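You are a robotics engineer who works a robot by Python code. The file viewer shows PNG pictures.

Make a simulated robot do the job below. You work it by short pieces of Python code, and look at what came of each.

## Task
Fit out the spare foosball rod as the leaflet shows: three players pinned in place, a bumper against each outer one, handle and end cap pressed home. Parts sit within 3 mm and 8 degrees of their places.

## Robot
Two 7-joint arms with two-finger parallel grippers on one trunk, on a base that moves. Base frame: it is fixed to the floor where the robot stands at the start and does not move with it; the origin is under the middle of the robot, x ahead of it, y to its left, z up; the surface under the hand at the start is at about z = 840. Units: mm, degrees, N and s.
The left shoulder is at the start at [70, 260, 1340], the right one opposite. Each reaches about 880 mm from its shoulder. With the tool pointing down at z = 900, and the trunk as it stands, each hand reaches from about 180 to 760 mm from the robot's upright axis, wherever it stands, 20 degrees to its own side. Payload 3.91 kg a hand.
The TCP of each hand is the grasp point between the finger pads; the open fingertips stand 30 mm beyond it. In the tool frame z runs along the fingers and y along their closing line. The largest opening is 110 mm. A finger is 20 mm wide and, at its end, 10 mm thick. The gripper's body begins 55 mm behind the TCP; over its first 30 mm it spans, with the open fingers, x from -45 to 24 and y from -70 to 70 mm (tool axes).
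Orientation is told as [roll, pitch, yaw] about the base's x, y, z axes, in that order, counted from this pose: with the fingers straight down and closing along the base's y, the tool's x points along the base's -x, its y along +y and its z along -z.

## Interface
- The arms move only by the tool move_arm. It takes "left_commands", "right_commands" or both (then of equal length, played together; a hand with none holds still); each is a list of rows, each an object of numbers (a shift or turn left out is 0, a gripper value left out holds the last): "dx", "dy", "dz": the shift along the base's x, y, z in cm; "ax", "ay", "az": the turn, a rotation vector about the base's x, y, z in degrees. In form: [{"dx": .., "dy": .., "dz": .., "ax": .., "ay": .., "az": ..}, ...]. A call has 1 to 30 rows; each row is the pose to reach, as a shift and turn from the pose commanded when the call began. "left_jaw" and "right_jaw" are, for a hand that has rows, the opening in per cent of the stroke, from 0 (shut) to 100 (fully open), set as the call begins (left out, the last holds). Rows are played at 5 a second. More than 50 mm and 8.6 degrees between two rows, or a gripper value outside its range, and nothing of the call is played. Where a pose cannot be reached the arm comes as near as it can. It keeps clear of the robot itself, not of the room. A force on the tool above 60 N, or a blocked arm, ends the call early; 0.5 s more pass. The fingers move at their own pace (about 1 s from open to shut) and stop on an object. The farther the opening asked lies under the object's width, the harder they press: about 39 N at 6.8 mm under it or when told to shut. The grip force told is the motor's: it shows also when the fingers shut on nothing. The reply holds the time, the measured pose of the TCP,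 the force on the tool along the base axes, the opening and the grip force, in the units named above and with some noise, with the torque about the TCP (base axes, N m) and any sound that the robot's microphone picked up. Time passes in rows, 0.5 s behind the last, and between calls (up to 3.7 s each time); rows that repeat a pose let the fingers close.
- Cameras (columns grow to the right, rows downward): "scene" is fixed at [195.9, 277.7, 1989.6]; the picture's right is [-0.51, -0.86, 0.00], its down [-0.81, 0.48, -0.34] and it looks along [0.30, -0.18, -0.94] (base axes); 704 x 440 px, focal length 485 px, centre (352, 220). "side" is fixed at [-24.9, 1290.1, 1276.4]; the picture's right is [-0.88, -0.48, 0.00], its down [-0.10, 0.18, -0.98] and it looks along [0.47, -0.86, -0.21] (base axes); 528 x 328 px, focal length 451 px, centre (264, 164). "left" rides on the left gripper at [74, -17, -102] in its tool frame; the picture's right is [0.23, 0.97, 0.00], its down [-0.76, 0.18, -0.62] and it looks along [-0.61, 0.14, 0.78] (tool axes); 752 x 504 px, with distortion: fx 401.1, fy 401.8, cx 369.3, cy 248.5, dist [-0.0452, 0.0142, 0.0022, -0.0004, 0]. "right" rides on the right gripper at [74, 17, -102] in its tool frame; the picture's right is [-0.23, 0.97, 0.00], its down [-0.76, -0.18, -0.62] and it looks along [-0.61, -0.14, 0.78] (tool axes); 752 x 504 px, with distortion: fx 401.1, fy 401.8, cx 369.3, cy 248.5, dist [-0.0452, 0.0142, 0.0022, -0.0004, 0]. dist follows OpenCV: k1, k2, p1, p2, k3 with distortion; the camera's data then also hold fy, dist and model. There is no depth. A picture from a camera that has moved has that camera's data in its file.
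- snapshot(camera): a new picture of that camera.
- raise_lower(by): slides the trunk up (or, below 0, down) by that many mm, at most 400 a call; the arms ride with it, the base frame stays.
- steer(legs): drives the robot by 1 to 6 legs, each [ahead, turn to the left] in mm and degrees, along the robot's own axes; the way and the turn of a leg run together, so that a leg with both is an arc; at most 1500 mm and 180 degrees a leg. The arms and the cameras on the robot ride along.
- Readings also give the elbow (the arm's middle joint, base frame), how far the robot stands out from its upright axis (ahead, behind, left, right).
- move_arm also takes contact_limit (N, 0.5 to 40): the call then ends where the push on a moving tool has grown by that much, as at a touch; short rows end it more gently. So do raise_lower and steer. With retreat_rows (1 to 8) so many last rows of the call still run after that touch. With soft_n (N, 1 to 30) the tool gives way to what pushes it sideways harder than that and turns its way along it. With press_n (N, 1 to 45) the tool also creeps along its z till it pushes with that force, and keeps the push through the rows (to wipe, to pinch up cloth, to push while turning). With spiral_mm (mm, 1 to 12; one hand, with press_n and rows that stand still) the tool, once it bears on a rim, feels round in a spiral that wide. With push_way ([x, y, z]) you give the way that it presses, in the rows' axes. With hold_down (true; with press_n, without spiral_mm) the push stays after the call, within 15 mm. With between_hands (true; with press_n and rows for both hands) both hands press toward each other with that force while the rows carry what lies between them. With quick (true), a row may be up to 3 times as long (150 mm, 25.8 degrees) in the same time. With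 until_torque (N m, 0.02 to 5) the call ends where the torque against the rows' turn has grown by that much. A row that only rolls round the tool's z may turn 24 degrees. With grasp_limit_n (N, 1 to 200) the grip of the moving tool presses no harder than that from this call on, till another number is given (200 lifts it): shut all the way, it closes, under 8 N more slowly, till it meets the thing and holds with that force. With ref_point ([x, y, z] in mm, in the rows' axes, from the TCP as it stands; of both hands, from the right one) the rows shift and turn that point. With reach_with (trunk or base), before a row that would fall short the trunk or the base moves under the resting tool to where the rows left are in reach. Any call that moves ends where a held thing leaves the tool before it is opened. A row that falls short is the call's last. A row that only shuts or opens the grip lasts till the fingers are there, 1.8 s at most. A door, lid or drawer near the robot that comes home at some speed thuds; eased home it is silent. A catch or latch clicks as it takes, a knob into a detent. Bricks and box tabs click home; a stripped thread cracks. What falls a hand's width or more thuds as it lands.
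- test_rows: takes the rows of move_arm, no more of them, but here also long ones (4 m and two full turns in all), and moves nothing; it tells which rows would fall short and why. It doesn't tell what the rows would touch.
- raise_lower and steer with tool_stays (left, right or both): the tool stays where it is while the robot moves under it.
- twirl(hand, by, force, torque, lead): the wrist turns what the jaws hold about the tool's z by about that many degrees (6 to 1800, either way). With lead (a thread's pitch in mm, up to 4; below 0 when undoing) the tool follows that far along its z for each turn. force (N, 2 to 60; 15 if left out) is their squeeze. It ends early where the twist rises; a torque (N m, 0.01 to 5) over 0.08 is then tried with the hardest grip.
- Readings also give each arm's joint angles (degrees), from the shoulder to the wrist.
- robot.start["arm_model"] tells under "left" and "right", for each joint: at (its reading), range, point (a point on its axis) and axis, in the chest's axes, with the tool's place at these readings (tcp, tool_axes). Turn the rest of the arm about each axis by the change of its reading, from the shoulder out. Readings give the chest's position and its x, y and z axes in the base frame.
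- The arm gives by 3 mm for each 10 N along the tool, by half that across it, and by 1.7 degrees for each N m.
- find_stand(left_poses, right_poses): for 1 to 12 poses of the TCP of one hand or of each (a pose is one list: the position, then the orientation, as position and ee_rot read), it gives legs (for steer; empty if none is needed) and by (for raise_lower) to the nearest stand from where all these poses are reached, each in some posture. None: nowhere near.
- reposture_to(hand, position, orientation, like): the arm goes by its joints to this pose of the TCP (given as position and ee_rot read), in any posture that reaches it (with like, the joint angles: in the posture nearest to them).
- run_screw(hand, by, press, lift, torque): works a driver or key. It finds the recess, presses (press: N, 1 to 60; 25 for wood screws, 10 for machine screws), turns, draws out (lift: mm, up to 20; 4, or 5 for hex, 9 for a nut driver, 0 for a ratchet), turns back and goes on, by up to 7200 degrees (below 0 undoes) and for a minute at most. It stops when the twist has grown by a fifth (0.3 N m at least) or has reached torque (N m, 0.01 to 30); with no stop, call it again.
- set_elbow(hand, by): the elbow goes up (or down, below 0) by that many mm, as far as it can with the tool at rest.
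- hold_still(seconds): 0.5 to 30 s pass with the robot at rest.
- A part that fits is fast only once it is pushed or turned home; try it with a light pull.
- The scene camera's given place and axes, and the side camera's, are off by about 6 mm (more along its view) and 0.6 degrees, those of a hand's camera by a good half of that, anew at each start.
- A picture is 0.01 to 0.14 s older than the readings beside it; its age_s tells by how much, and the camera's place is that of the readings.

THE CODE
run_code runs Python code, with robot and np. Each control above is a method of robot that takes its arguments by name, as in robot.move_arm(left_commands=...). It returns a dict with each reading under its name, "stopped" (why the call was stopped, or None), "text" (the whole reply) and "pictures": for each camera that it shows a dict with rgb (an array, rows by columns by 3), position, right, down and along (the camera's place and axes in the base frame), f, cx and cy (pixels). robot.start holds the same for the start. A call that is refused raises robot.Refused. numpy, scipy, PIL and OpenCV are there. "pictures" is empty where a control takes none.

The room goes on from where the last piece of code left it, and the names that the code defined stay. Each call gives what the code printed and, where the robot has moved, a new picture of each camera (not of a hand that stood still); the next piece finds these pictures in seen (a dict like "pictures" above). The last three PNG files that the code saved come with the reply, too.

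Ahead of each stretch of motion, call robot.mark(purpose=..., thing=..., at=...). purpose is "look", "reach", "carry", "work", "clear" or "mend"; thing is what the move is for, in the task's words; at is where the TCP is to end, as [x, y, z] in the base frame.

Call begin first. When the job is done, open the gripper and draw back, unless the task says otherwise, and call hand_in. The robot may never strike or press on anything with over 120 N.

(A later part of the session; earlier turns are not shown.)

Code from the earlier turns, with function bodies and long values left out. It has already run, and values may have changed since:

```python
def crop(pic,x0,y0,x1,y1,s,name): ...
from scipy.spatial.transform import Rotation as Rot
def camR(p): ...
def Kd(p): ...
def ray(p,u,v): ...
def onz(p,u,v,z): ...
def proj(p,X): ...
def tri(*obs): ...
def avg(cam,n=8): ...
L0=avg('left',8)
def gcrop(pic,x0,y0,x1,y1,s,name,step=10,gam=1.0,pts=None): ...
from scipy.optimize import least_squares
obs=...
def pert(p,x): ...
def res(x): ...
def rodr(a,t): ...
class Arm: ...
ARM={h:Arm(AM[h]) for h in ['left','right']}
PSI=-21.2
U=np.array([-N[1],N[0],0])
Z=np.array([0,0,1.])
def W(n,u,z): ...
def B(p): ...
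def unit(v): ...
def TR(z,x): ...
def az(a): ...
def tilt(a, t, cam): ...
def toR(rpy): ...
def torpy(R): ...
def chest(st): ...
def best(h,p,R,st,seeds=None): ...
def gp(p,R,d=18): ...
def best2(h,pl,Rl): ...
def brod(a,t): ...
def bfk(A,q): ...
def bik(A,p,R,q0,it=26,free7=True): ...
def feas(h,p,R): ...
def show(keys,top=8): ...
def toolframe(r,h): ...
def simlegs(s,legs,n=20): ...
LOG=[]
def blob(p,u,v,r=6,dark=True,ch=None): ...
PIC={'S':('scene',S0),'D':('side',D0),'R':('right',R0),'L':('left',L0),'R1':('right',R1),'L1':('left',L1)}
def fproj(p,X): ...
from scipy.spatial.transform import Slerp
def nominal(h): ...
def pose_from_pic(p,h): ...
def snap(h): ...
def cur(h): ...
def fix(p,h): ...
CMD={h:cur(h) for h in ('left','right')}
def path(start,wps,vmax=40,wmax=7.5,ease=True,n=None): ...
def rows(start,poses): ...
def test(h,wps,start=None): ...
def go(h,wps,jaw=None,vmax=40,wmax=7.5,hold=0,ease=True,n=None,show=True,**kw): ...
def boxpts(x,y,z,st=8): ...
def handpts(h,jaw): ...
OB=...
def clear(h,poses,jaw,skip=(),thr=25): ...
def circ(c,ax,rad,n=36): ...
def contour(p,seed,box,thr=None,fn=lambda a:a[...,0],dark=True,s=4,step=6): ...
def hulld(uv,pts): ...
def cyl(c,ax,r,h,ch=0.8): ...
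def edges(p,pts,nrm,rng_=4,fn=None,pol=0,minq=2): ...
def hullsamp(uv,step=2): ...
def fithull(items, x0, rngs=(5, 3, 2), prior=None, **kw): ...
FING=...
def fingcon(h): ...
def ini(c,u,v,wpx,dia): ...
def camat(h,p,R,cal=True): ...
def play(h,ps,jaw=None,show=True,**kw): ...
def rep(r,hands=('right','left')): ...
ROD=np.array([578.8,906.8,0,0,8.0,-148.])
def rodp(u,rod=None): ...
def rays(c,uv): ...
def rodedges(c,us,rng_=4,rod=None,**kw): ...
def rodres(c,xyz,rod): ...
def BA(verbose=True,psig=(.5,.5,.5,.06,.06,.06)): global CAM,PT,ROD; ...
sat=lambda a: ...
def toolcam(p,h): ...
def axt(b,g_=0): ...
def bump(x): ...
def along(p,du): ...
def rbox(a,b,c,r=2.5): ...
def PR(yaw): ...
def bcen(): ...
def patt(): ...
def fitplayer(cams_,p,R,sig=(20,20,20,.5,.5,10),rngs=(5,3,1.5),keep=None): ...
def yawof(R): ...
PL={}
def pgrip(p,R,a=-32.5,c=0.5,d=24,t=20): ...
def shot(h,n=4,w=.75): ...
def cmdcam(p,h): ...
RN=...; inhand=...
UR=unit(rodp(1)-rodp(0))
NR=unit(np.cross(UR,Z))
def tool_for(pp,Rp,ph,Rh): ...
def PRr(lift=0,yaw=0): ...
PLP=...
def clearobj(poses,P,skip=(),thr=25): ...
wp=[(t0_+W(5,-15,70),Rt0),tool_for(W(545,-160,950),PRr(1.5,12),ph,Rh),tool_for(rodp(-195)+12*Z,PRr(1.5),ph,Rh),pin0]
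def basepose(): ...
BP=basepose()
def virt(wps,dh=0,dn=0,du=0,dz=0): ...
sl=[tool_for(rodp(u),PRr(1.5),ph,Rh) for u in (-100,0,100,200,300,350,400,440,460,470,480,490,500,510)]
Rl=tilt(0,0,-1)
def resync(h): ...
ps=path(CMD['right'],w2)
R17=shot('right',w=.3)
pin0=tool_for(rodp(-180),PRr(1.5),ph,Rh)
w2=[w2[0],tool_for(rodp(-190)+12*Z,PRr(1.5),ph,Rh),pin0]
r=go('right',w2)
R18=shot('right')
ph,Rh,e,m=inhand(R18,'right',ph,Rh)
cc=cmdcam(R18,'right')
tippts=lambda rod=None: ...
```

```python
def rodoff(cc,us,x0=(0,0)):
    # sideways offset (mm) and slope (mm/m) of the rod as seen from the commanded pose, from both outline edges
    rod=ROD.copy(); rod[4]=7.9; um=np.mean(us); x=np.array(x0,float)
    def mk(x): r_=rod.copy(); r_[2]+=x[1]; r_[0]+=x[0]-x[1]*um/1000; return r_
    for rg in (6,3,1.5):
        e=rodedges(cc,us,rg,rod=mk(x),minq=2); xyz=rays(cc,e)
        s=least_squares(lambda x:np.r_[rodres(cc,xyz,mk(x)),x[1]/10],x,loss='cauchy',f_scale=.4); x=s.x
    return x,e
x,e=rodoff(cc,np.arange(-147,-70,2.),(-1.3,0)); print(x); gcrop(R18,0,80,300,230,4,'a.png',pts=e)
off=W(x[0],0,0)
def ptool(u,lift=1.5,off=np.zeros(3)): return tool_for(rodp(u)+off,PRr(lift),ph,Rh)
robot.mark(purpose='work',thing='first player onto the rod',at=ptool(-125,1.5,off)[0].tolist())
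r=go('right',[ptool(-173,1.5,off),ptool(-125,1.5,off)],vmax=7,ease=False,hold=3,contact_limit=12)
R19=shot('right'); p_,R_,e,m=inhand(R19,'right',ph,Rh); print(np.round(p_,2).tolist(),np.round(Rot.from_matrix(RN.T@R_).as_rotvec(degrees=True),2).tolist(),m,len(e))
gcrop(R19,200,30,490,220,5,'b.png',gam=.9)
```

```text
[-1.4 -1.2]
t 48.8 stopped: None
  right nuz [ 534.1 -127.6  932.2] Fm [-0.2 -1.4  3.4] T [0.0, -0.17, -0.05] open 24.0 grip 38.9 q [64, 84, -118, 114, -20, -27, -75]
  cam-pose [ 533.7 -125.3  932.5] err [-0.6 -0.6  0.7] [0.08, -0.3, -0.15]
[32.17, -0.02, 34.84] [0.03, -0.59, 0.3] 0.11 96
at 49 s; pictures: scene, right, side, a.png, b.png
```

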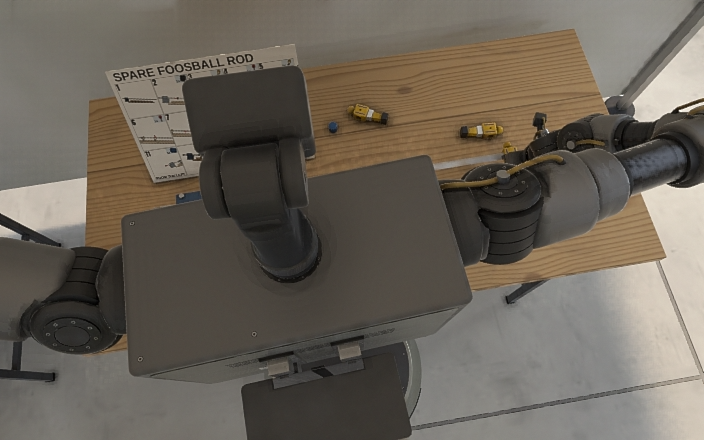

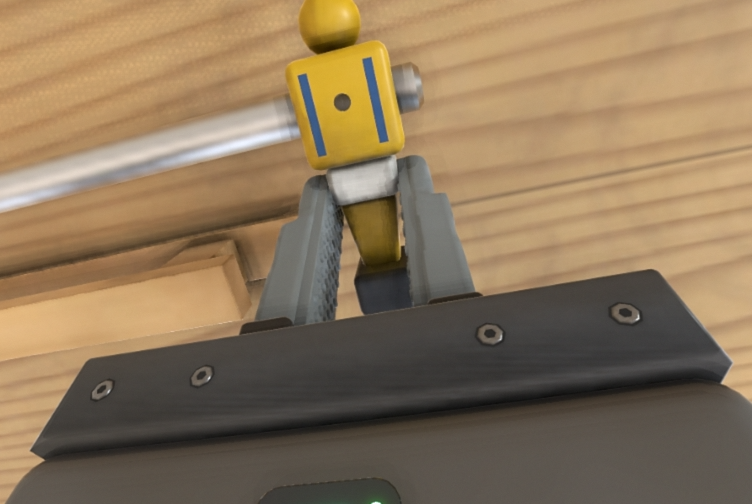

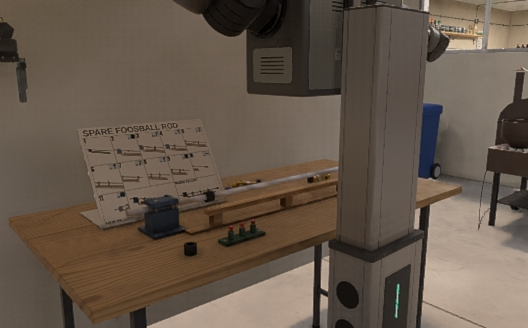

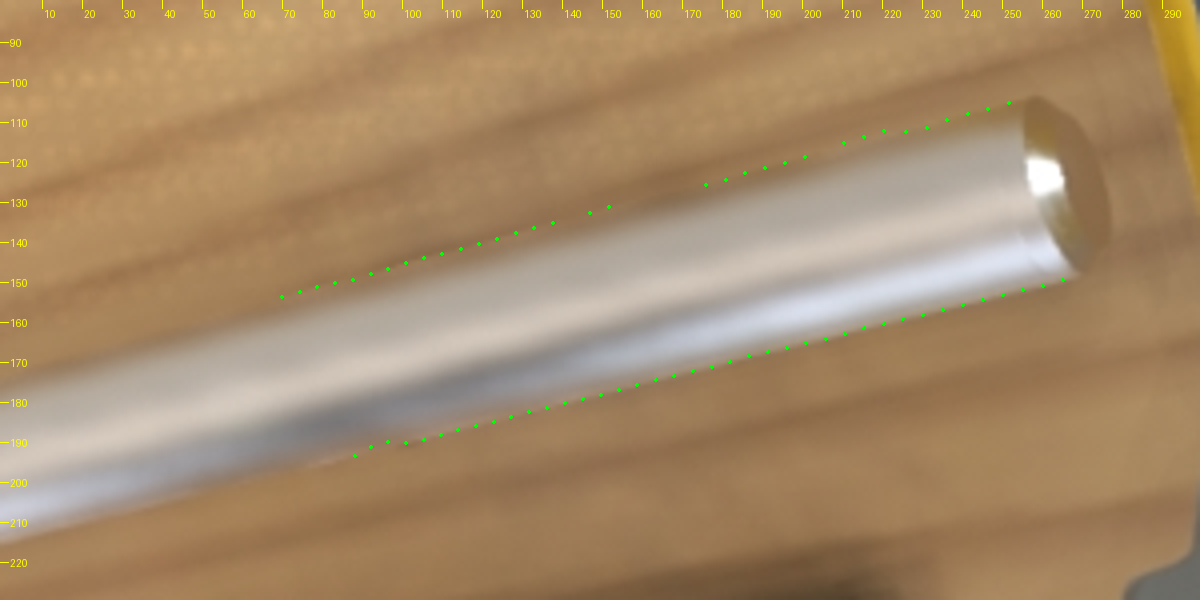

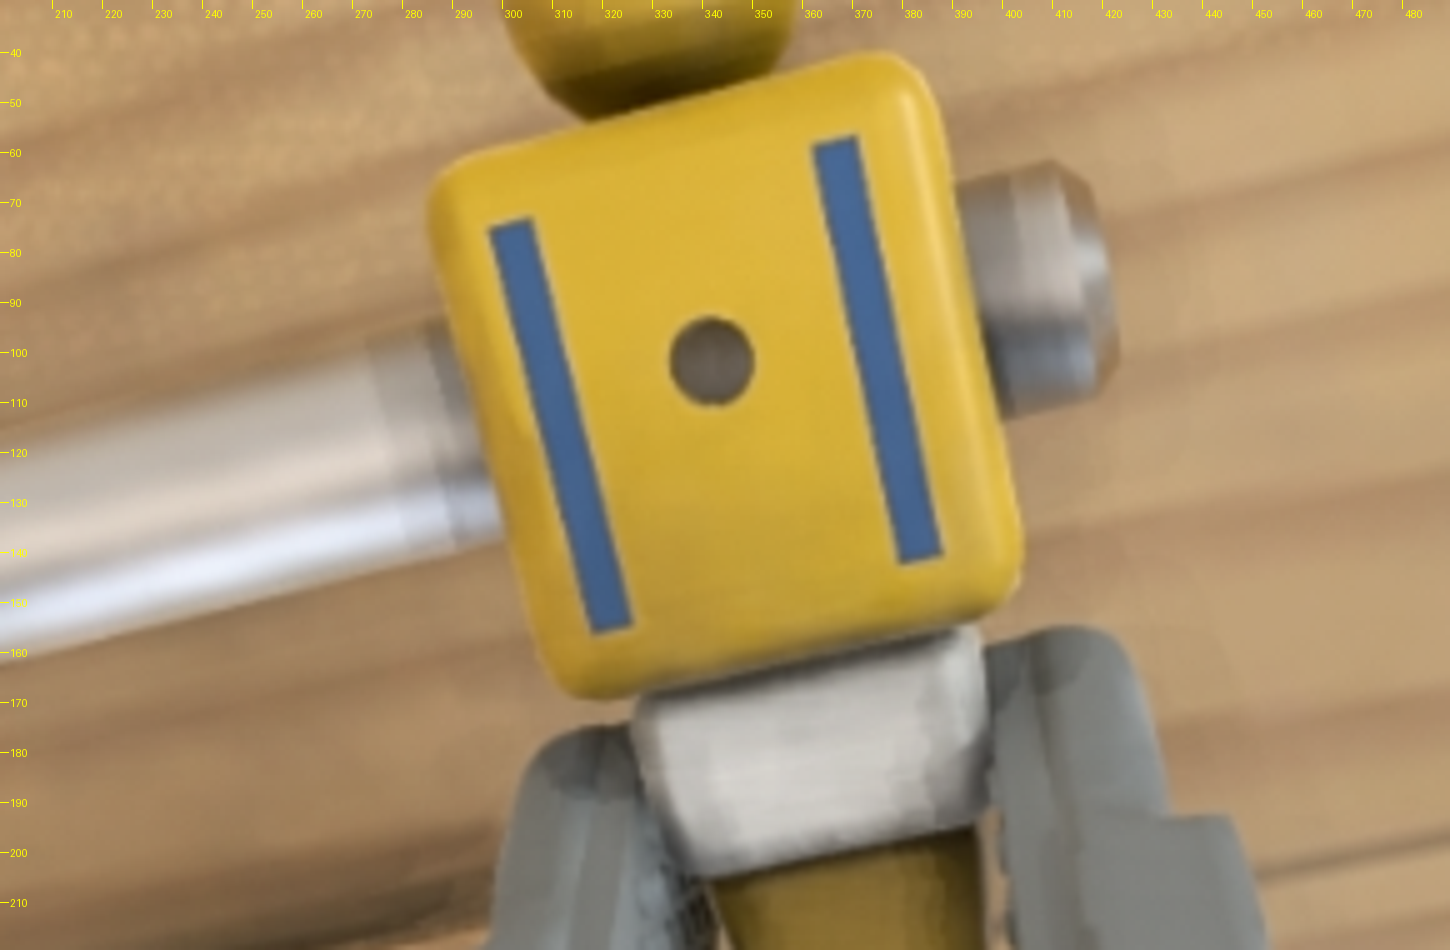

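```python
off=W(-1.3,0,1.5)
robot.mark(purpose='carry',thing='first player along the rod',at=ptool(469,0,off)[0].tolist())
r=go('right',[ptool(-105,2.5,off),ptool(235,2.5,off+W(.5,0,0))],vmax=20,hold=2)
R20=shot('right'); cc=cmdcam(R20,'right'); x,e=rodoff(cc,np.arange(258,330,2.),(-.5,0)); print(x)
p_,R_,e,m=inhand(R20,'right',ph,Rh); print(np.round(p_,2).tolist(),np.round(Rot.from_matrix(RN.T@R_).as_rotvec(degrees=True),2).tolist(),m,len(e))
```

```text
t 53.1 stopped: None
  right nuz [536.7 234.6 933.6] Fm [ 0.4  0.1 -0.6] T [0.0, -0.03, 0.0] open 24.0 grip 38.9 q [74, 12, -127, 125, -75, -51, 31]
  cam-pose [536.4 234.2 933.6] err [ 0.  -1.1 -0. ] [0.11, 0.01, -0.03]
[-1.   0.3]
[32.06, -0.01, 34.92] [-0.04, -0.59, 0.27] 0.11 96
at 53 s; pictures: scene, right, side
```

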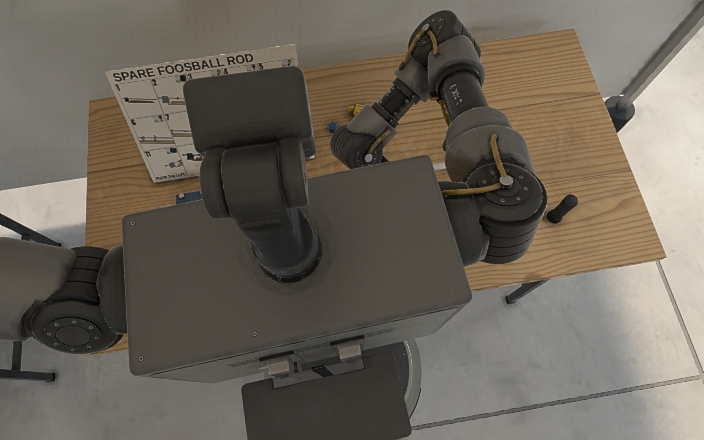

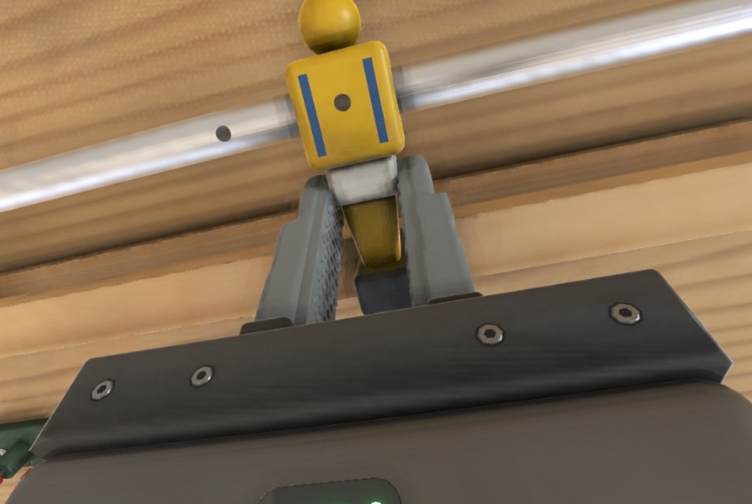

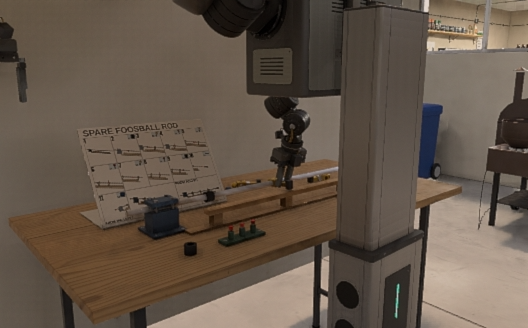

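```python
off=W(-.9,0,1.3)
r=go('right',[ptool(444,1.0,off)],vmax=20,hold=2)
R21=shot('right'); cc=cmdcam(R21,'right')
ph,Rh,e,m=inhand(R21,'right',ph,Rh); print(np.round(ph,2).tolist(),np.round(Rot.from_matrix(RN.T@Rh).as_rotvec(degrees=True),2).tolist(),m,len(e))
def fitcirc(c,p,ax,rad,pol=1,rngs=(5,3,1.5),fn=None,e1=None,e2=None):
    e1=NR if e1 is None else e1; e2=UR if e2 is None else e2; x=np.array([0,0,rad])
    for rg in rngs:
        C=lambda x:circ(p+x[0]*e1+x[1]*e2,ax,x[2],32); uv=fproj(c,C(x)); nn=uv-uv.mean(0); nn/=np.linalg.norm(nn,axis=1)[:,None]
        e,ok=edges(c,uv,nn,rg,pol=pol,fn=fn); s=least_squares(lambda x:np.r_[((fproj(c,C(x))-e)*nn).sum(1)[ok],(x[2]-rad)/.3],x,loss='cauchy',f_scale=.4); x=s.x
    return p+x[0]*e1+x[1]*e2,x[2],e[ok]
def pworld(pic): t,R=pic['cmd']; return t+R@ph,R@Rh
pw,Rw=pworld(R21); hz=pw+Z*(7.7-1.0)
hc,rr,e=fitcirc(cc,hz+UR*25,Z,2.65,pol=0,rngs=(6,3,1.5)); print('player',B(pw),'hole',B(hc),rr,'to go',(hc-pw)@UR)
gcrop(R21,130,40,420,220,5,'a.png',pts=e,gam=.9)
```

```text
t 55.9 stopped: None
  right nuz [535.4 442.9 932.4] Fm [-2.   0.1 -0.4] T [-0.01, 0.04, 0.02] open 24.0 grip 38.9 q [75, -20, -124, 98, -75, -33, 36]
  cam-pose [536.7 443.1 932.8] err [ 0.4 -1.2  0.6] [-0.1, 0.18, -0.13]
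[32.11, 0.05, 34.57] [-0.06, -0.84, 0.23] 0.11 96
player [577.7 443.9 909.6] hole [577.1 468.5 916.3] 2.7178215767617986 to go 24.58485010788532
at 56 s; pictures: scene, right, side, a.png
```

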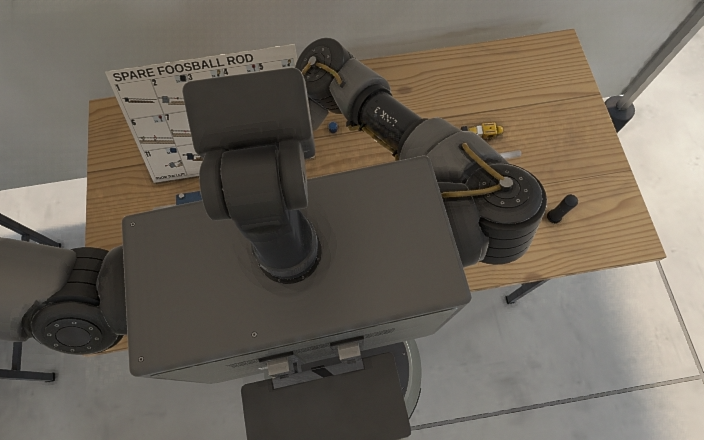

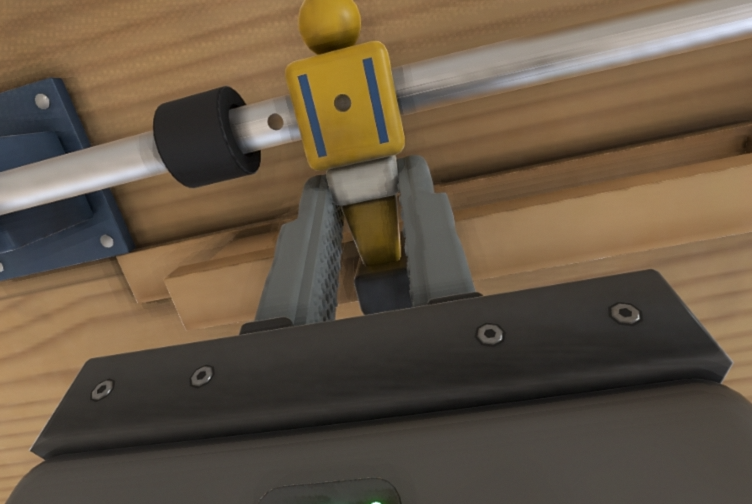

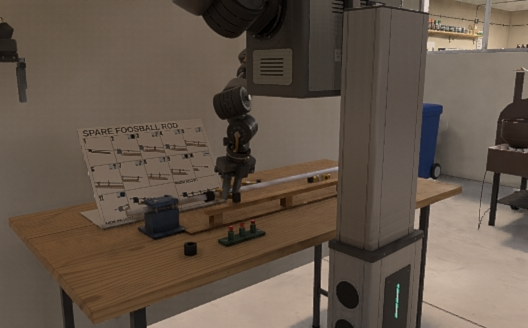

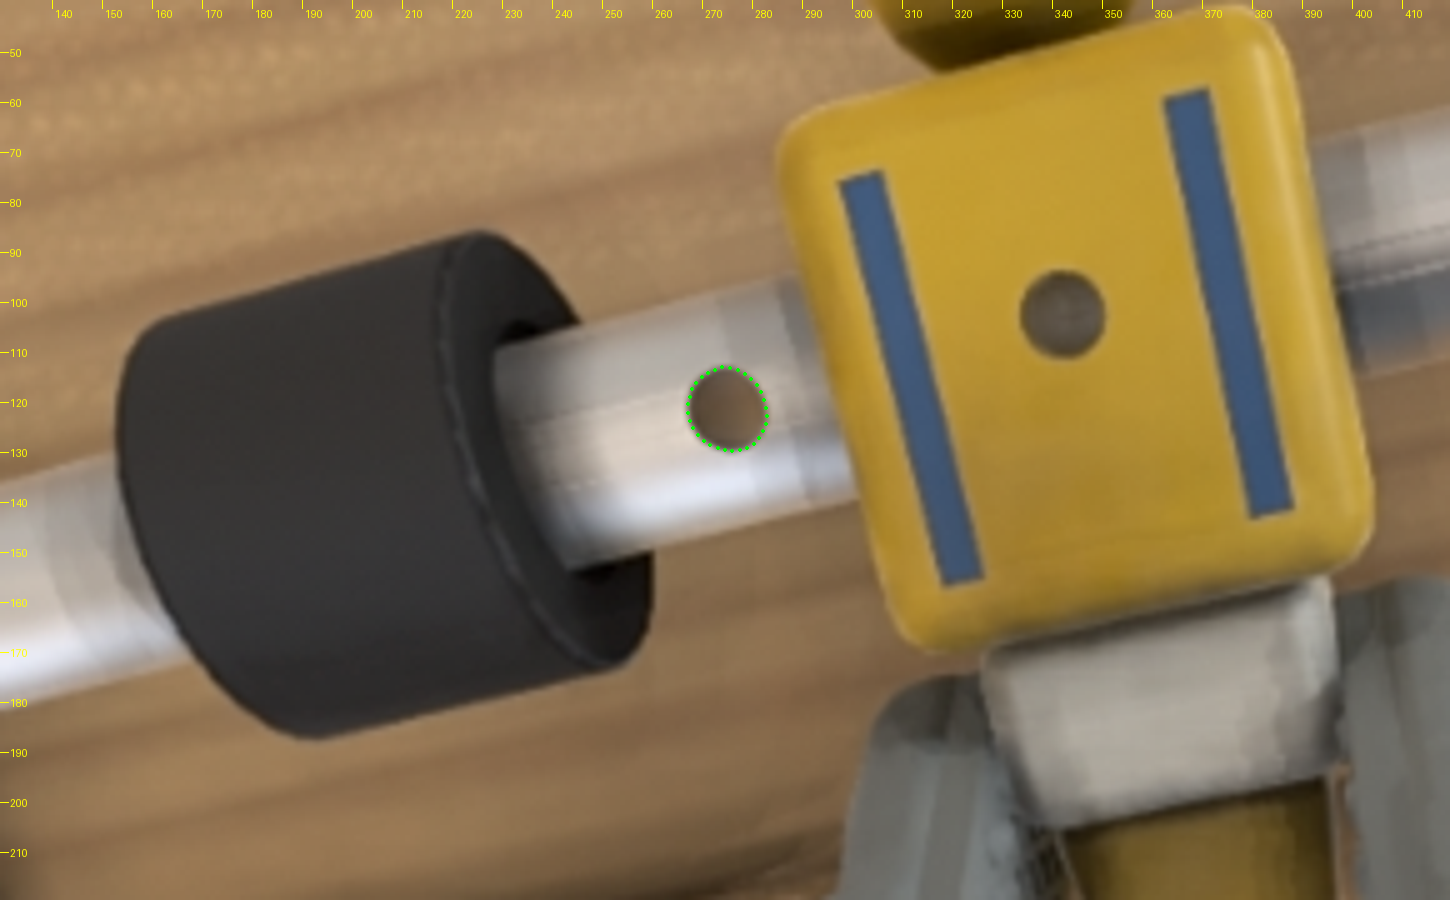

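```python
H1=hc.copy(); u1=(hc@U); 
refs=[(blob(R21,42,101.5,11,dark=False),846.5),(blob(R21,107,241,10,dark=False),846.5)]
REF=[onz(cc,*uv,z) for uv,z in refs]; print([B(x) for x in REF])
x,E,m=fithull([(cc,lambda x:cyl(W(x[0],x[1]-12.5,x[2]),UR,15.8,25),None)],[577.3,496.5,908.5],rngs=(5,3,2),pol=1); print('bumper',x,x[1]-u1)
off=W(-1.4,0,1.1)
tgt=ptool(u1-.1,.4,off)
robot.mark(purpose='carry',thing='first player',at=tgt[0].tolist())
r=go('right',[tgt],vmax=6,hold=2)
R22=shot('right'); cc=cmdcam(R22,'right')
def refshift(cc,REF,rad=10,dark=False):
    return [B(onz(cc,*blob(cc,*fproj(cc,X),rad,dark=dark),X[2])-X) for X in REF]
print('apparent shift',refshift(cc,REF)); ph,Rh,e,m=inhand(R22,'right',ph,Rh); pw,Rw=pworld(R22); print('player-hole',B(pw-H1))
gcrop(R22,200,30,440,220,6,'a.png',gam=.9); gcrop(R22,325,85,360,120,25,'b.png',gam=.6)
```

```text
[array([618.1, 609.6, 846.5]), array([536.1, 609.5, 846.5])]
bumper [577.  495.9 909.4] 27.40597242561904
t 57.3 stopped: None
  right nuz [535.5 467.9 932.8] Fm [-1.1 -1.3  2.5] T [0.03, -0.12, -0.02] open 24.0 grip 38.6 q [74, -23, -123, 93, -75, -32, 34]
  cam-pose [536.5 467.9 932.1] err [ 0.7 -0.8  0.6] [0.15, -0.14, -0.21]
apparent shift [array([-1.1, -0.5,  0. ]), array([ 0. , -0.4,  0. ])]
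player-hole [ 0.3 -0.1 -7.1]
at 57 s; pictures: scene, right, side, a.png, b.png
```

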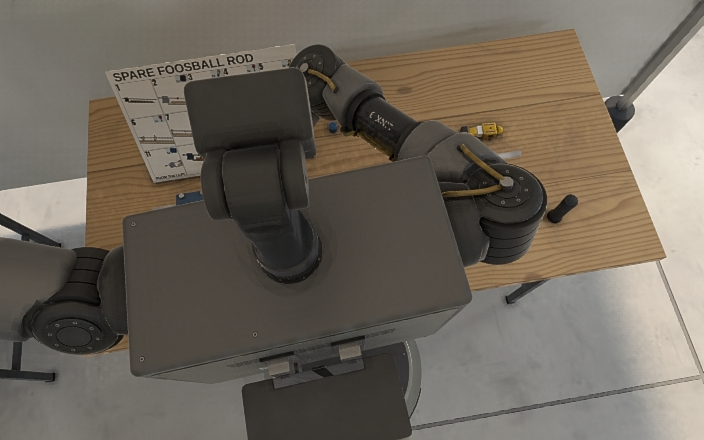

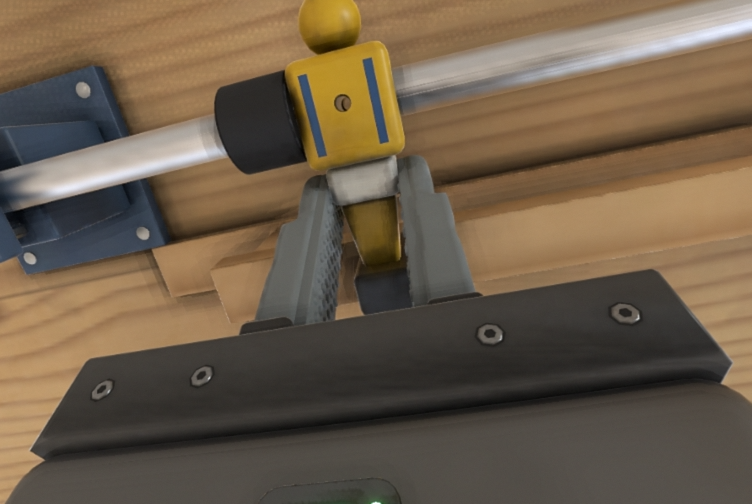

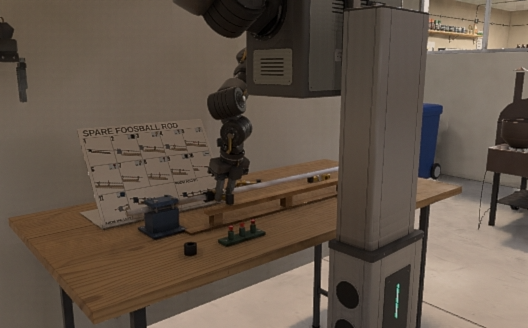

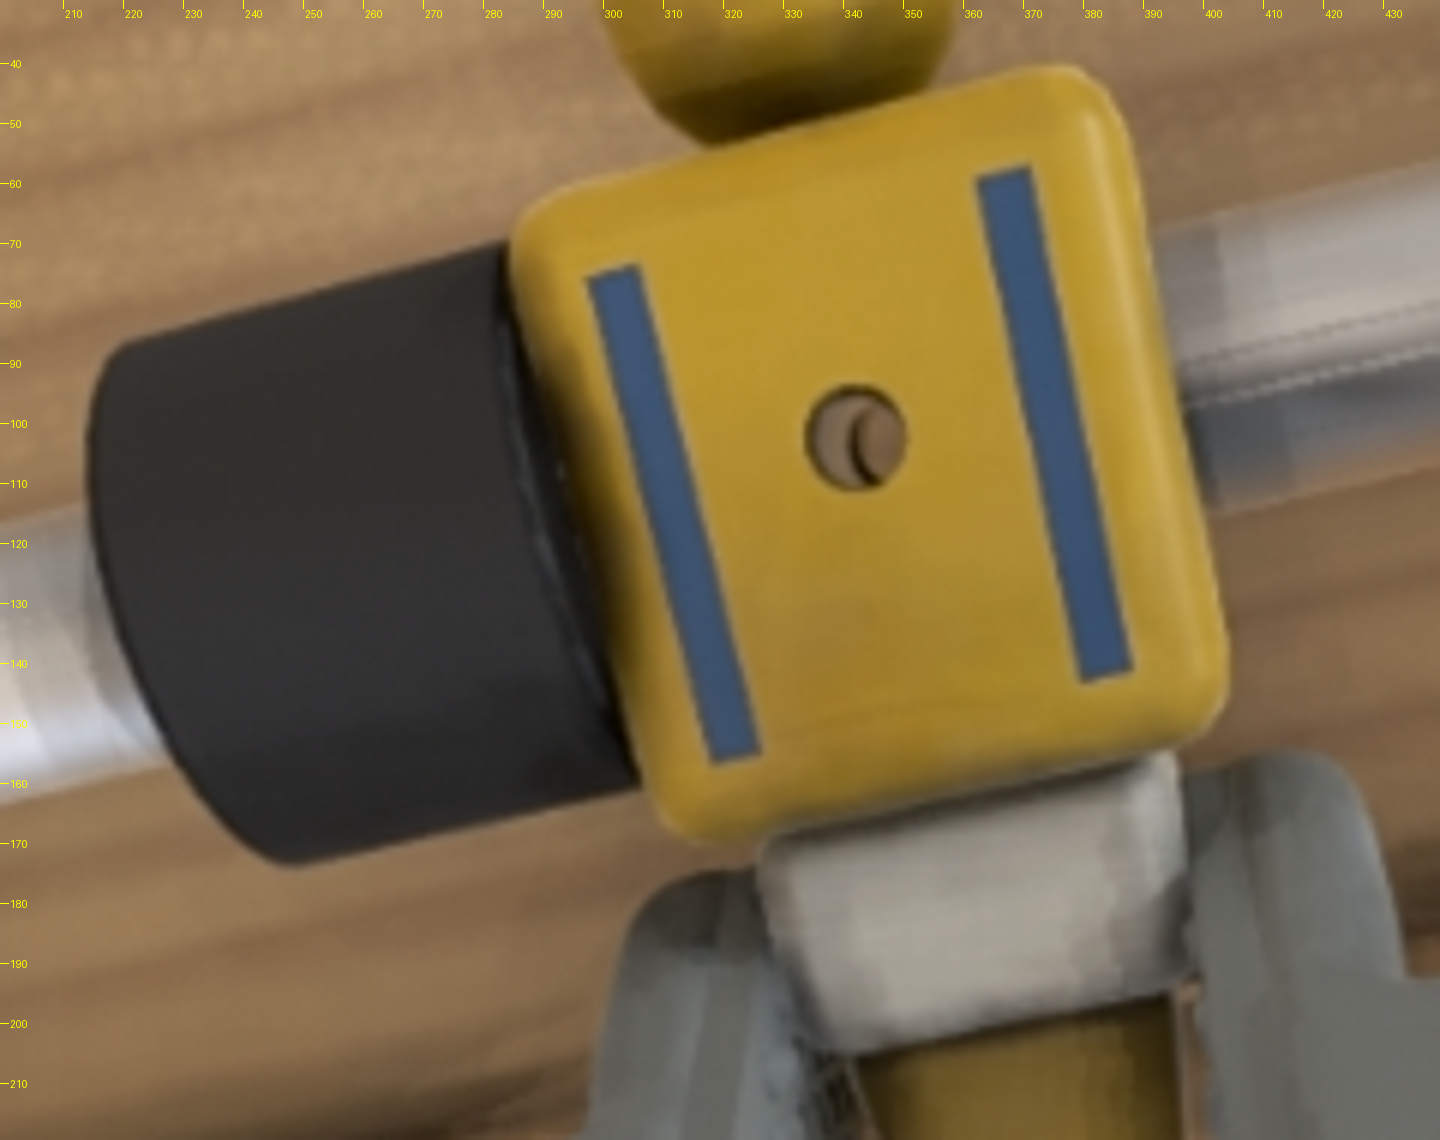

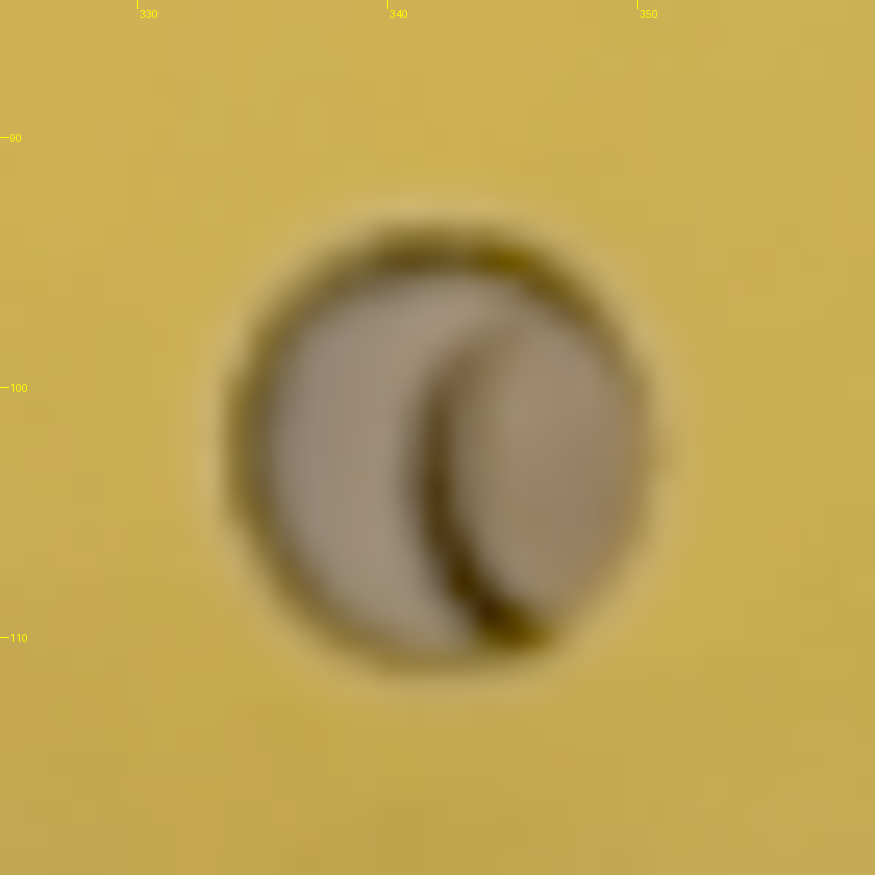

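```python
robot.mark(purpose='clear',thing='first player',at=(tgt[0]+60*Z).tolist())
r=go('right',[tgt],jaw=48,hold=1)
R23=shot('right'); gcrop(R23,325,85,360,120,25,'b.png',gam=.6)
p_,R_,e,m=inhand(R23,'right',ph,Rh); t,R=R23['cmd']; print('moved',B(R@(p_-ph)),np.round(Rot.from_matrix(PRr(0).T@R@R_).as_rotvec(degrees=True),2).tolist())
OB['P1']=((504,614),(452,510),(895,926))
gB=pgrip(*PL['B']); preB=(gB[0]+55*Z-10*gB[1][:,2],gB[1])
wpr=[(tgt[0]+W(0,-4,50),tgt[1]),(W(640,280,1010),Slerp([0,1],Rot.from_matrix([tgt[1],preB[1]]))(.5).as_matrix()),preB]
clear('right',path(CMD['right'],wpr),48); test('right',wpr+[gB])
gcrop(L0,190,110,250,200,10,'a.png',gam=.7); gcrop(L0,485,175,545,265,10,'c.png',gam=.7)
```

```text
t 58.3 stopped: None
  right nuz [537.3 467.  930.2] Fm [-0.1 -0.6  1.1] T [0.01, 0.0, 0.0] open 47.7 grip 0.0 q [74, -23, -123, 93, -75, -32, 34]
  cam-pose [537.7 468.3 931.5] err [ 1.8 -0.4  0. ] [0.04, -0.06, -0.18]
moved [-0.4 -0.7  0.5] [-0.26, -0.1, 0.02]
near: {('finger', 'rod'): (21.4, 0), ('finger', 'P1'): (0.0, 0)} of 14
every row is in reach
at 58 s; pictures: scene, right, side, b.png, a.png, c.png
```

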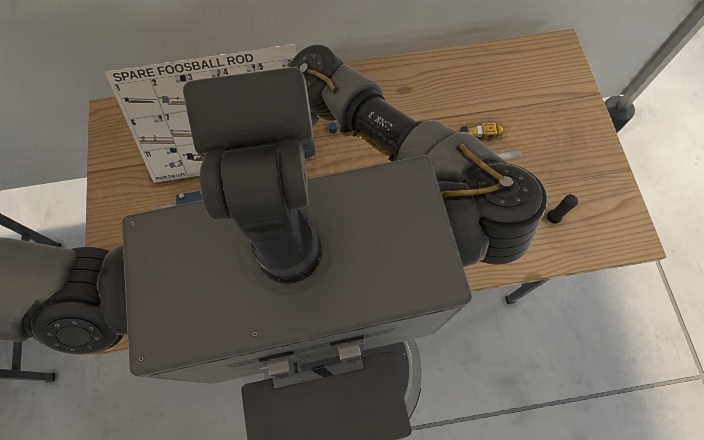

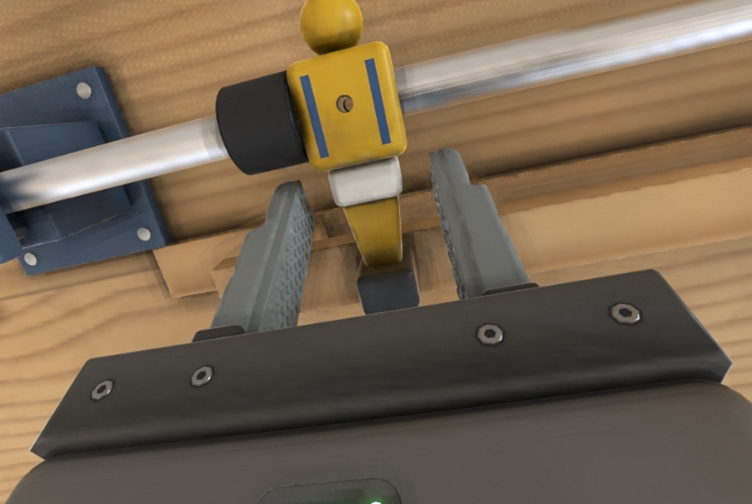

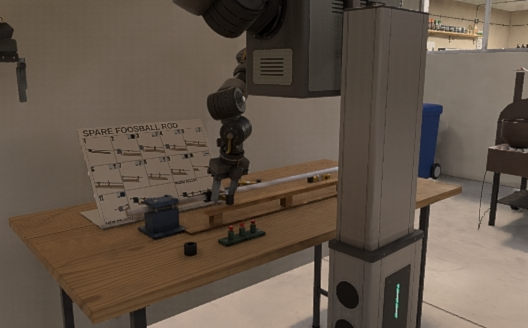

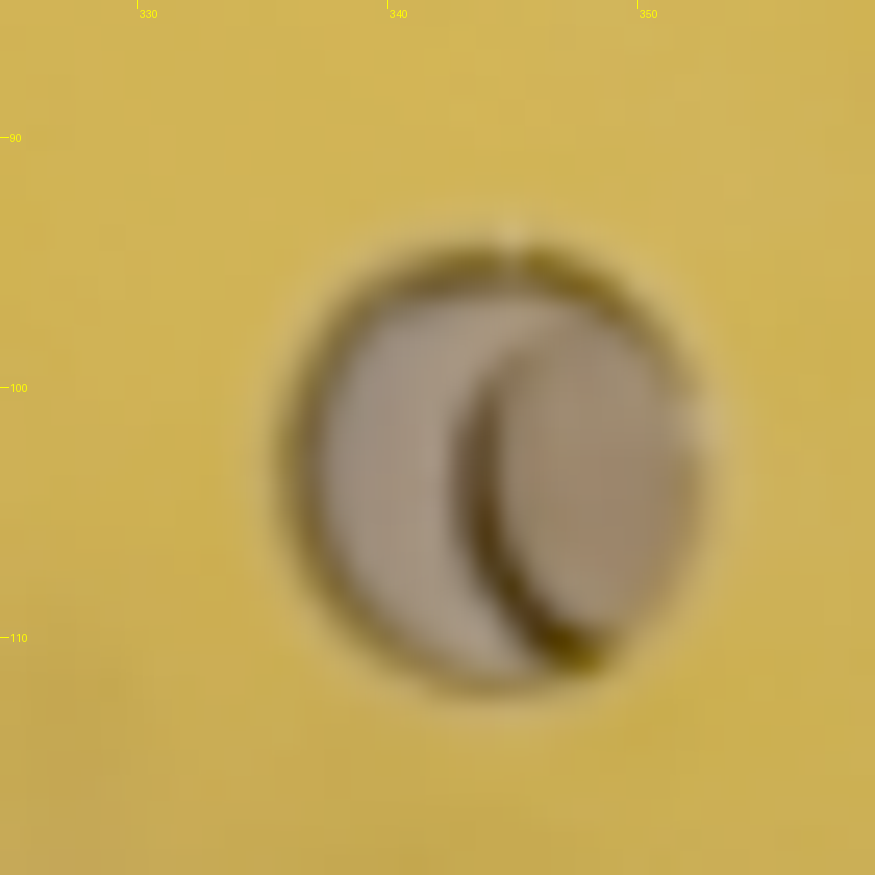

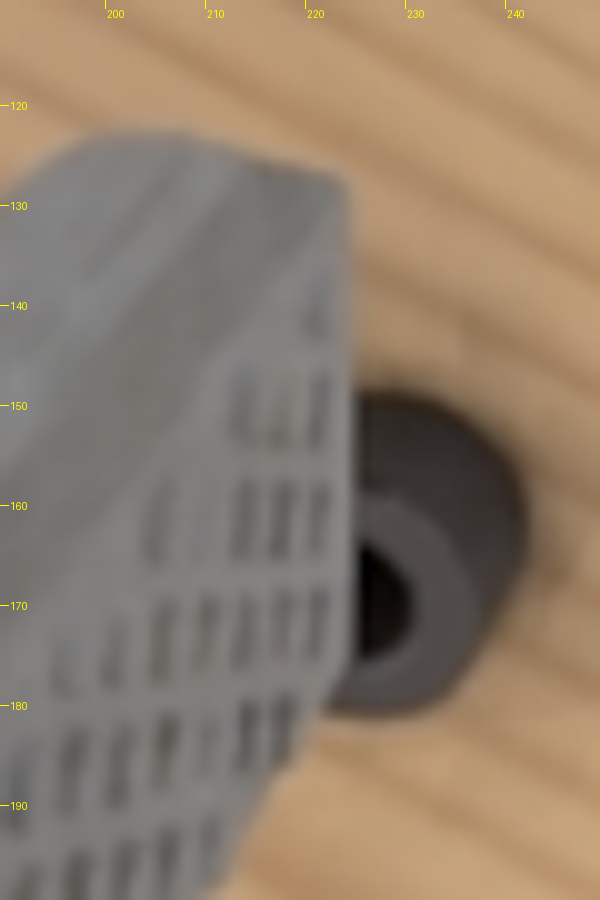

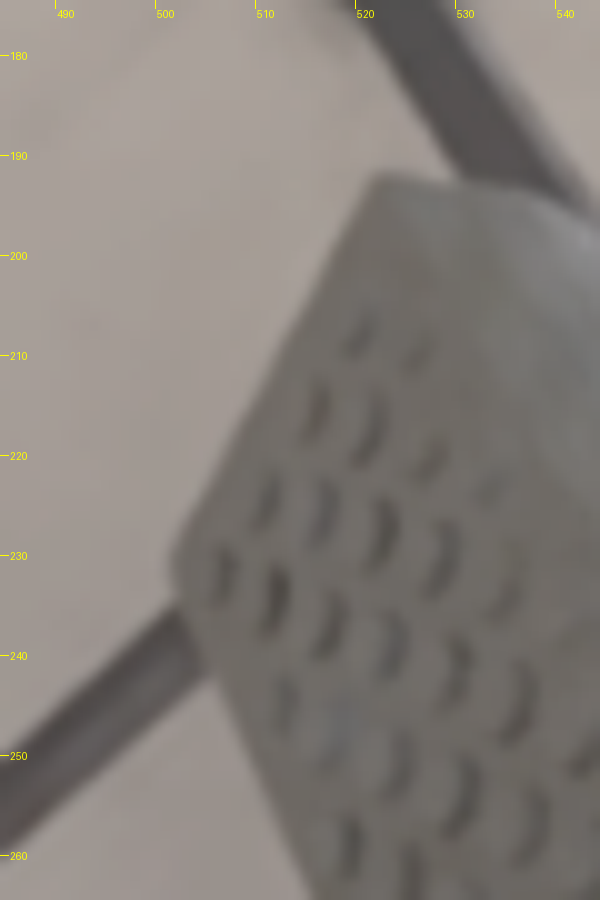

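```python
robot.mark(purpose='reach',thing='second player',at=gB[0].tolist())
r=go('right',wpr)
R24=shot('right'); p,R,e,m=fitplayer([cmdcam(R24,'right')],*PL['B'],sig=(8,8,5,.05,.05,10),rngs=(7,4,2,1.5)); print('B',B(p),yawof(R),m,len(e))
FING['left']=[((10,-54.9,30),(224.3,127)),((-10,-54.9,30),(225,176.5)),((10,54.9,30),(522,191.3)),((-10,54.9,30),(501,231))]
def stance():
    l=[x for x in LOG if 'chest position' in x][-3:]; c=np.mean([x['chest position'] for x in l],0); h=np.mean([x['robot x, y, heading'][2] for x in l]); b=B(c); return (b[0],b[1],h-PSI,b[2])
st=stance(); print(st)
for a in (90,-90,45,-45,135,-135,180):
    Rl=tilt(a,0,1); out=[]
    for P_ in (W(520,540,1020),W(387,485,950),W(387,485,902),W(578,469,945)):
        o=best('left',P_,Rl,st,seeds=[[85,40,-110,120,-60,0,j] for j in (-120,0,120)]); out.append(None if o is None else (np.round(o[0]).astype(int).tolist(),round(o[1])))
    print(a,out)
```

```text
t 61.6 stopped: None
  right nuz [774.9 168.3 939.1] F [-0.1 -0.6 -0.6] T [-0.0, -0.02, 0.02] open 47.7 grip 0.0 q [82, 32, -125, 82, -30, 1, -98]
  cam-pose [776.1 170.7 937.8] err [-0.8 -0.4 -2.1] [0.26, -0.07, -0.01]
B [796.8 210.3 854.3] 62.838995007851636 0.11 96
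(np.float64(189.42617899931193), np.float64(377.4452181571793), np.float64(2.6999999999999993), np.float64(1400.8))
90 [([89, 16, -120, 131, -67, -20, 109], 13), ([73, -8, -131, 134, -73, -38, 140], 10), ([64, -2, -129, 125, -74, -42, 127], 10), ([77, 8, -115, 104, -67, -19, 93], 17)]
-90 [([89, 16, -120, 131, -67, -20, -71], 13), ([73, -8, -131, 134, -73, -38, -40], 10), ([64, -2, -129, 125, -73, -42, -53], 11), ([78, 8, -115, 104, -67, -18, -87], 17)]
45 [([89, 16, -120, 131, -67, -20, 64], 13), ([73, -8, -131, 134, -73, -38, 95], 10), ([64, -2, -129, 125, -73, -42, 82], 11), ([77, 8, -115, 104, -67, -19, 48], 17)]
-45 [([89, 16, -120, 131, -67, -20, -26], 13), ([73, -8, -131, 134, -73, -38, 5], 10), ([64, -2, -129, 125, -73, -42, -8], 11), ([77, 8, -115, 104, -67, -19, -42], 17)]
135 [([89, 16, -119, 131, -67, -20, 154], 13), None, None, ([76, 8, -113, 104, -69, -19, 137], 15)]
-135 [([89, 16, -120, 131, -67, -20, -116], 13), ([73, -8, -131, 134, -73, -38, -85], 10), ([64, -2, -129, 125, -73, -42, -98], 11), ([79, 7, -117, 104, -65, -18, -132], 19)]
180 [([89, 15, -120, 131, -67, -20, -161], 11), ([73, -8, -131, 134, -73, -38, -130], 10), ([65, -2, -130, 125, -72, -42, -143], 12), ([91, -3, -138, 106, -43, -11, -169], 3)]
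at 62 s; pictures: scene, right, side
```

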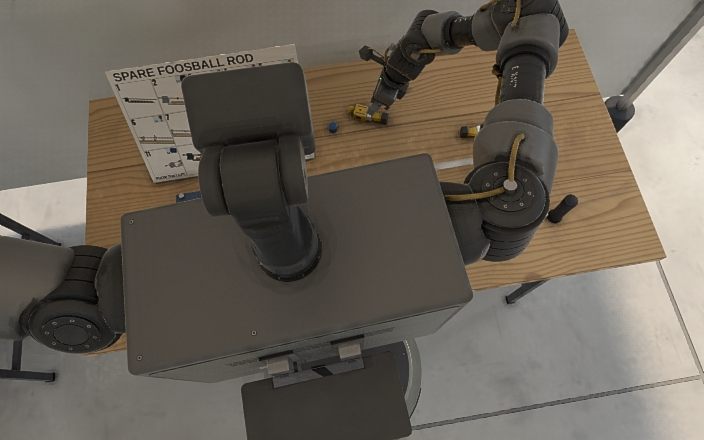

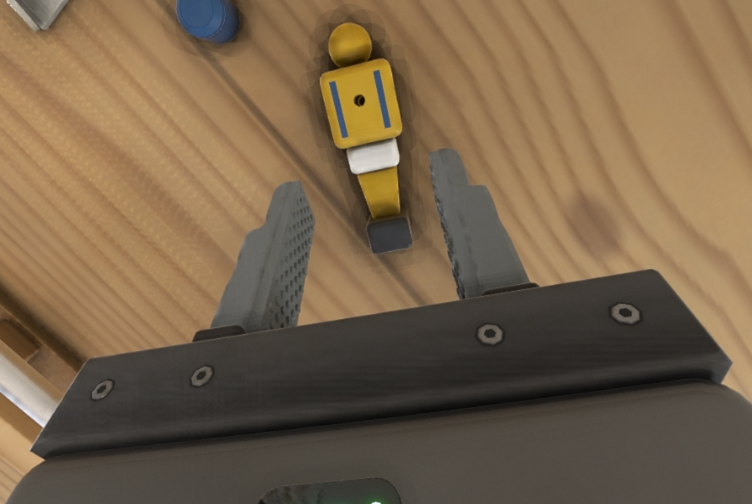

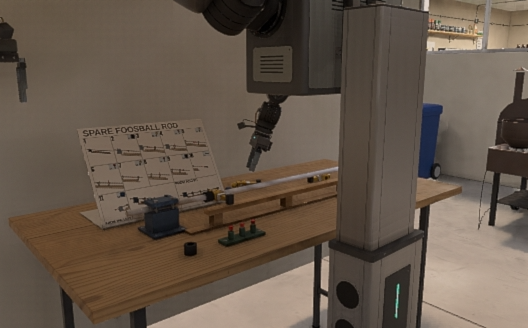

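```python
Rl=tilt(90,0,1); Pl=W(490,590,1040)
o=best('left',Pl,Rl,st,seeds=[[85,40,-110,120,-60,0,j] for j in (0,120)]); print(o)
q0=np.array(LOG[-1]['left_joint angles']); c,Rc=chest(st); ps=[]
for s in np.linspace(0,1,11):
    t,R,pj,_=ARM['left'].fk(q0+(o[0]-q0)*s); ps.append((c+Rc@t,Rc@R)); print(B(c+Rc@t),np.round(B(Rc@R[:,2]),2).tolist(),'elbow',B(c+Rc@pj[3]))
clear('left',ps,110,thr=100)
```

```text
(array([  94.5,   20.6, -126.9,  141. ,  -62.7,  -23.7,  110.4]), np.float64(3.0))
[ 595.7 1013.9 1231. ] [0.0, 0.0, -1.0] elbow [ 363.4  965.2 1559.2]
[ 526.3 1034.9 1179.4] [-0.0, -0.06, -1.0] elbow [ 303.7  995.9 1521.4]
[ 482.  1008.6 1110.5] [-0.01, -0.16, -0.99] elbow [ 266.  1014.3 1463.8]
[ 467.   943.2 1044.4] [-0.02, -0.28, -0.96] elbow [ 256.5 1019.9 1397.2]
[473.4 852.4 997.8] [-0.05, -0.39, -0.92] elbow [ 276.3 1012.8 1333.6]
[486.9 753.  977.4] [-0.09, -0.46, -0.88] elbow [ 321.7  993.8 1284.3]
[494.7 661.8 979.1] [-0.14, -0.48, -0.87] elbow [ 384.6  964.  1257.9]
[491.8 593.6 992.3] [-0.18, -0.44, -0.88] elbow [ 454.7  924.7 1259.2]
[ 483.   557.8 1007.2] [-0.18, -0.33, -0.92] elbow [ 521.   877.7 1288.3]
[ 479.   557.8 1020.9] [-0.12, -0.18, -0.98] elbow [ 573.4  824.7 1341.2]
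[ 490.  590. 1040.] [-0.0, 0.0, -1.0] elbow [ 604.5  767.4 1410.9]
near: {('finger', 'table'): (81.3, 6), ('finger', 'rod'): (40.3, 7), ('finger', 'clamp'): (14.7, 7), ('body', 'rod'): (78.6, 6), ('body', 'clamp'): (70.5, 6), ('finger', 'rail'): (68.4, 8), ('finger', 'P1'): (65.6, 8)} of 11
at 62 s; pictures: none, as the robot has not moved
```

```python
Pl=W(520,640,1090)
o=best('left',Pl,Rl,st,seeds=[[85,40,-110,120,-60,0,j] for j in (0,120)]); print(o); ps=[]
if o is None:
    Pl=W(560,640,1090); o=best('left',Pl,Rl,st,seeds=[[85,40,-110,120,-60,0,j] for j in (0,120)]); print(o)
for s in np.linspace(0,1,11):
    t,R,pj,_=ARM['left'].fk(q0+(o[0]-q0)*s); ps.append((c+Rc@t,Rc@R)); print(B(c+Rc@t),'elbow',B(c+Rc@pj[3]))
clear('left',ps,110,thr=100)
```

```text
(array([ 113.3,   26.1, -141.7,  141. ,  -46.8,  -14.6,   96.6]), np.float64(3.0))
[ 595.7 1013.9 1231. ] elbow [ 363.4  965.2 1559.2]
[ 532.1 1035.3 1186.9] elbow [ 300.5  994.7 1526.2]
[ 496.  1008.9 1123. ] elbow [ 261.6 1013.  1471.7]
[ 491.3  942.5 1061.8] elbow [ 253.6 1019.9 1408.2]
[ 507.5  850.2 1021.8] elbow [ 277.2 1015.3 1349.9]
[ 527.3  750.  1009. ] elbow [ 326.8 1000.1 1309.7]
[ 536.3  660.6 1017. ] elbow [ 392.2  975.2 1296.5]
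[ 531.1  598.3 1033.1] elbow [ 460.8  941.9 1314.5]
[ 519.3  573.7 1048.1] elbow [ 519.8  901.4 1361.8]
[ 513.3  589.6 1063.2] elbow [ 558.3  855.3 1432.4]
[ 520.2  640.  1089.9] elbow [ 569.1  804.7 1516.5]
near: {('finger', 'rod'): (41.3, 6), ('finger', 'clamp'): (22.7, 6)} of 11
at 62 s; pictures: none, as the robot has not moved
```

```python
Pl=W(560,630,1095); o=best('left',Pl,Rl,st,seeds=[[85,40,-110,120,-60,0,j] for j in (0,120)]); print(o)
robot.mark(purpose='reach',thing='first pin',at=W(387,484.6,902).tolist())
r=rep(robot.reposture_to(hand='left',position=Pl.tolist(),orientation=torpy(Rl).tolist(),like=[float(v) for v in o[0]]))
CMD['left']=(Pl,Rl); print(B(cur('left')[0]),r['chest position'])
L2=shot('left',w=.4); PIC['L2']=('left',L2)
prep=(W(387,486,935),Rl)
test('left',[(W(430,510,970),Rl),prep,(W(387,485,902),Rl),(W(387,485,935),Rl),(W(470,475,975),Rl),(W(578,469,985),Rl),(W(578,469,945),Rl)])
gcrop(L2,240,0,620,310,4,'a.png',step=20,gam=.8)
```

```text
(array([ 101.4,   34.3, -117.5,  133.9,  -68.2,   -7.4,   93.2]), np.float64(10.145108972321367))
t 66.4 stopped: None
  right nuz [776.3 168.7 938.8] F [ 0.  -0.3 -0.1] T [0.02, -0.02, 0.03] open 47.7 grip 0.0 q [82, 32, -125, 83, -30, 1, -98]
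  left nuz [ 560.3  629.7 1095.1] F [0.2 0.1 0. ] T [0.0, -0.01, 0.0] open 109.8 grip 0.0 q [100, 35, -115, 134, -71, -7, 94]
[ 560.6  631.1 1095.1] [314.5, 283.7, 1400.7]
every row is in reach
at 66 s; pictures: scene, left, side, a.png
```

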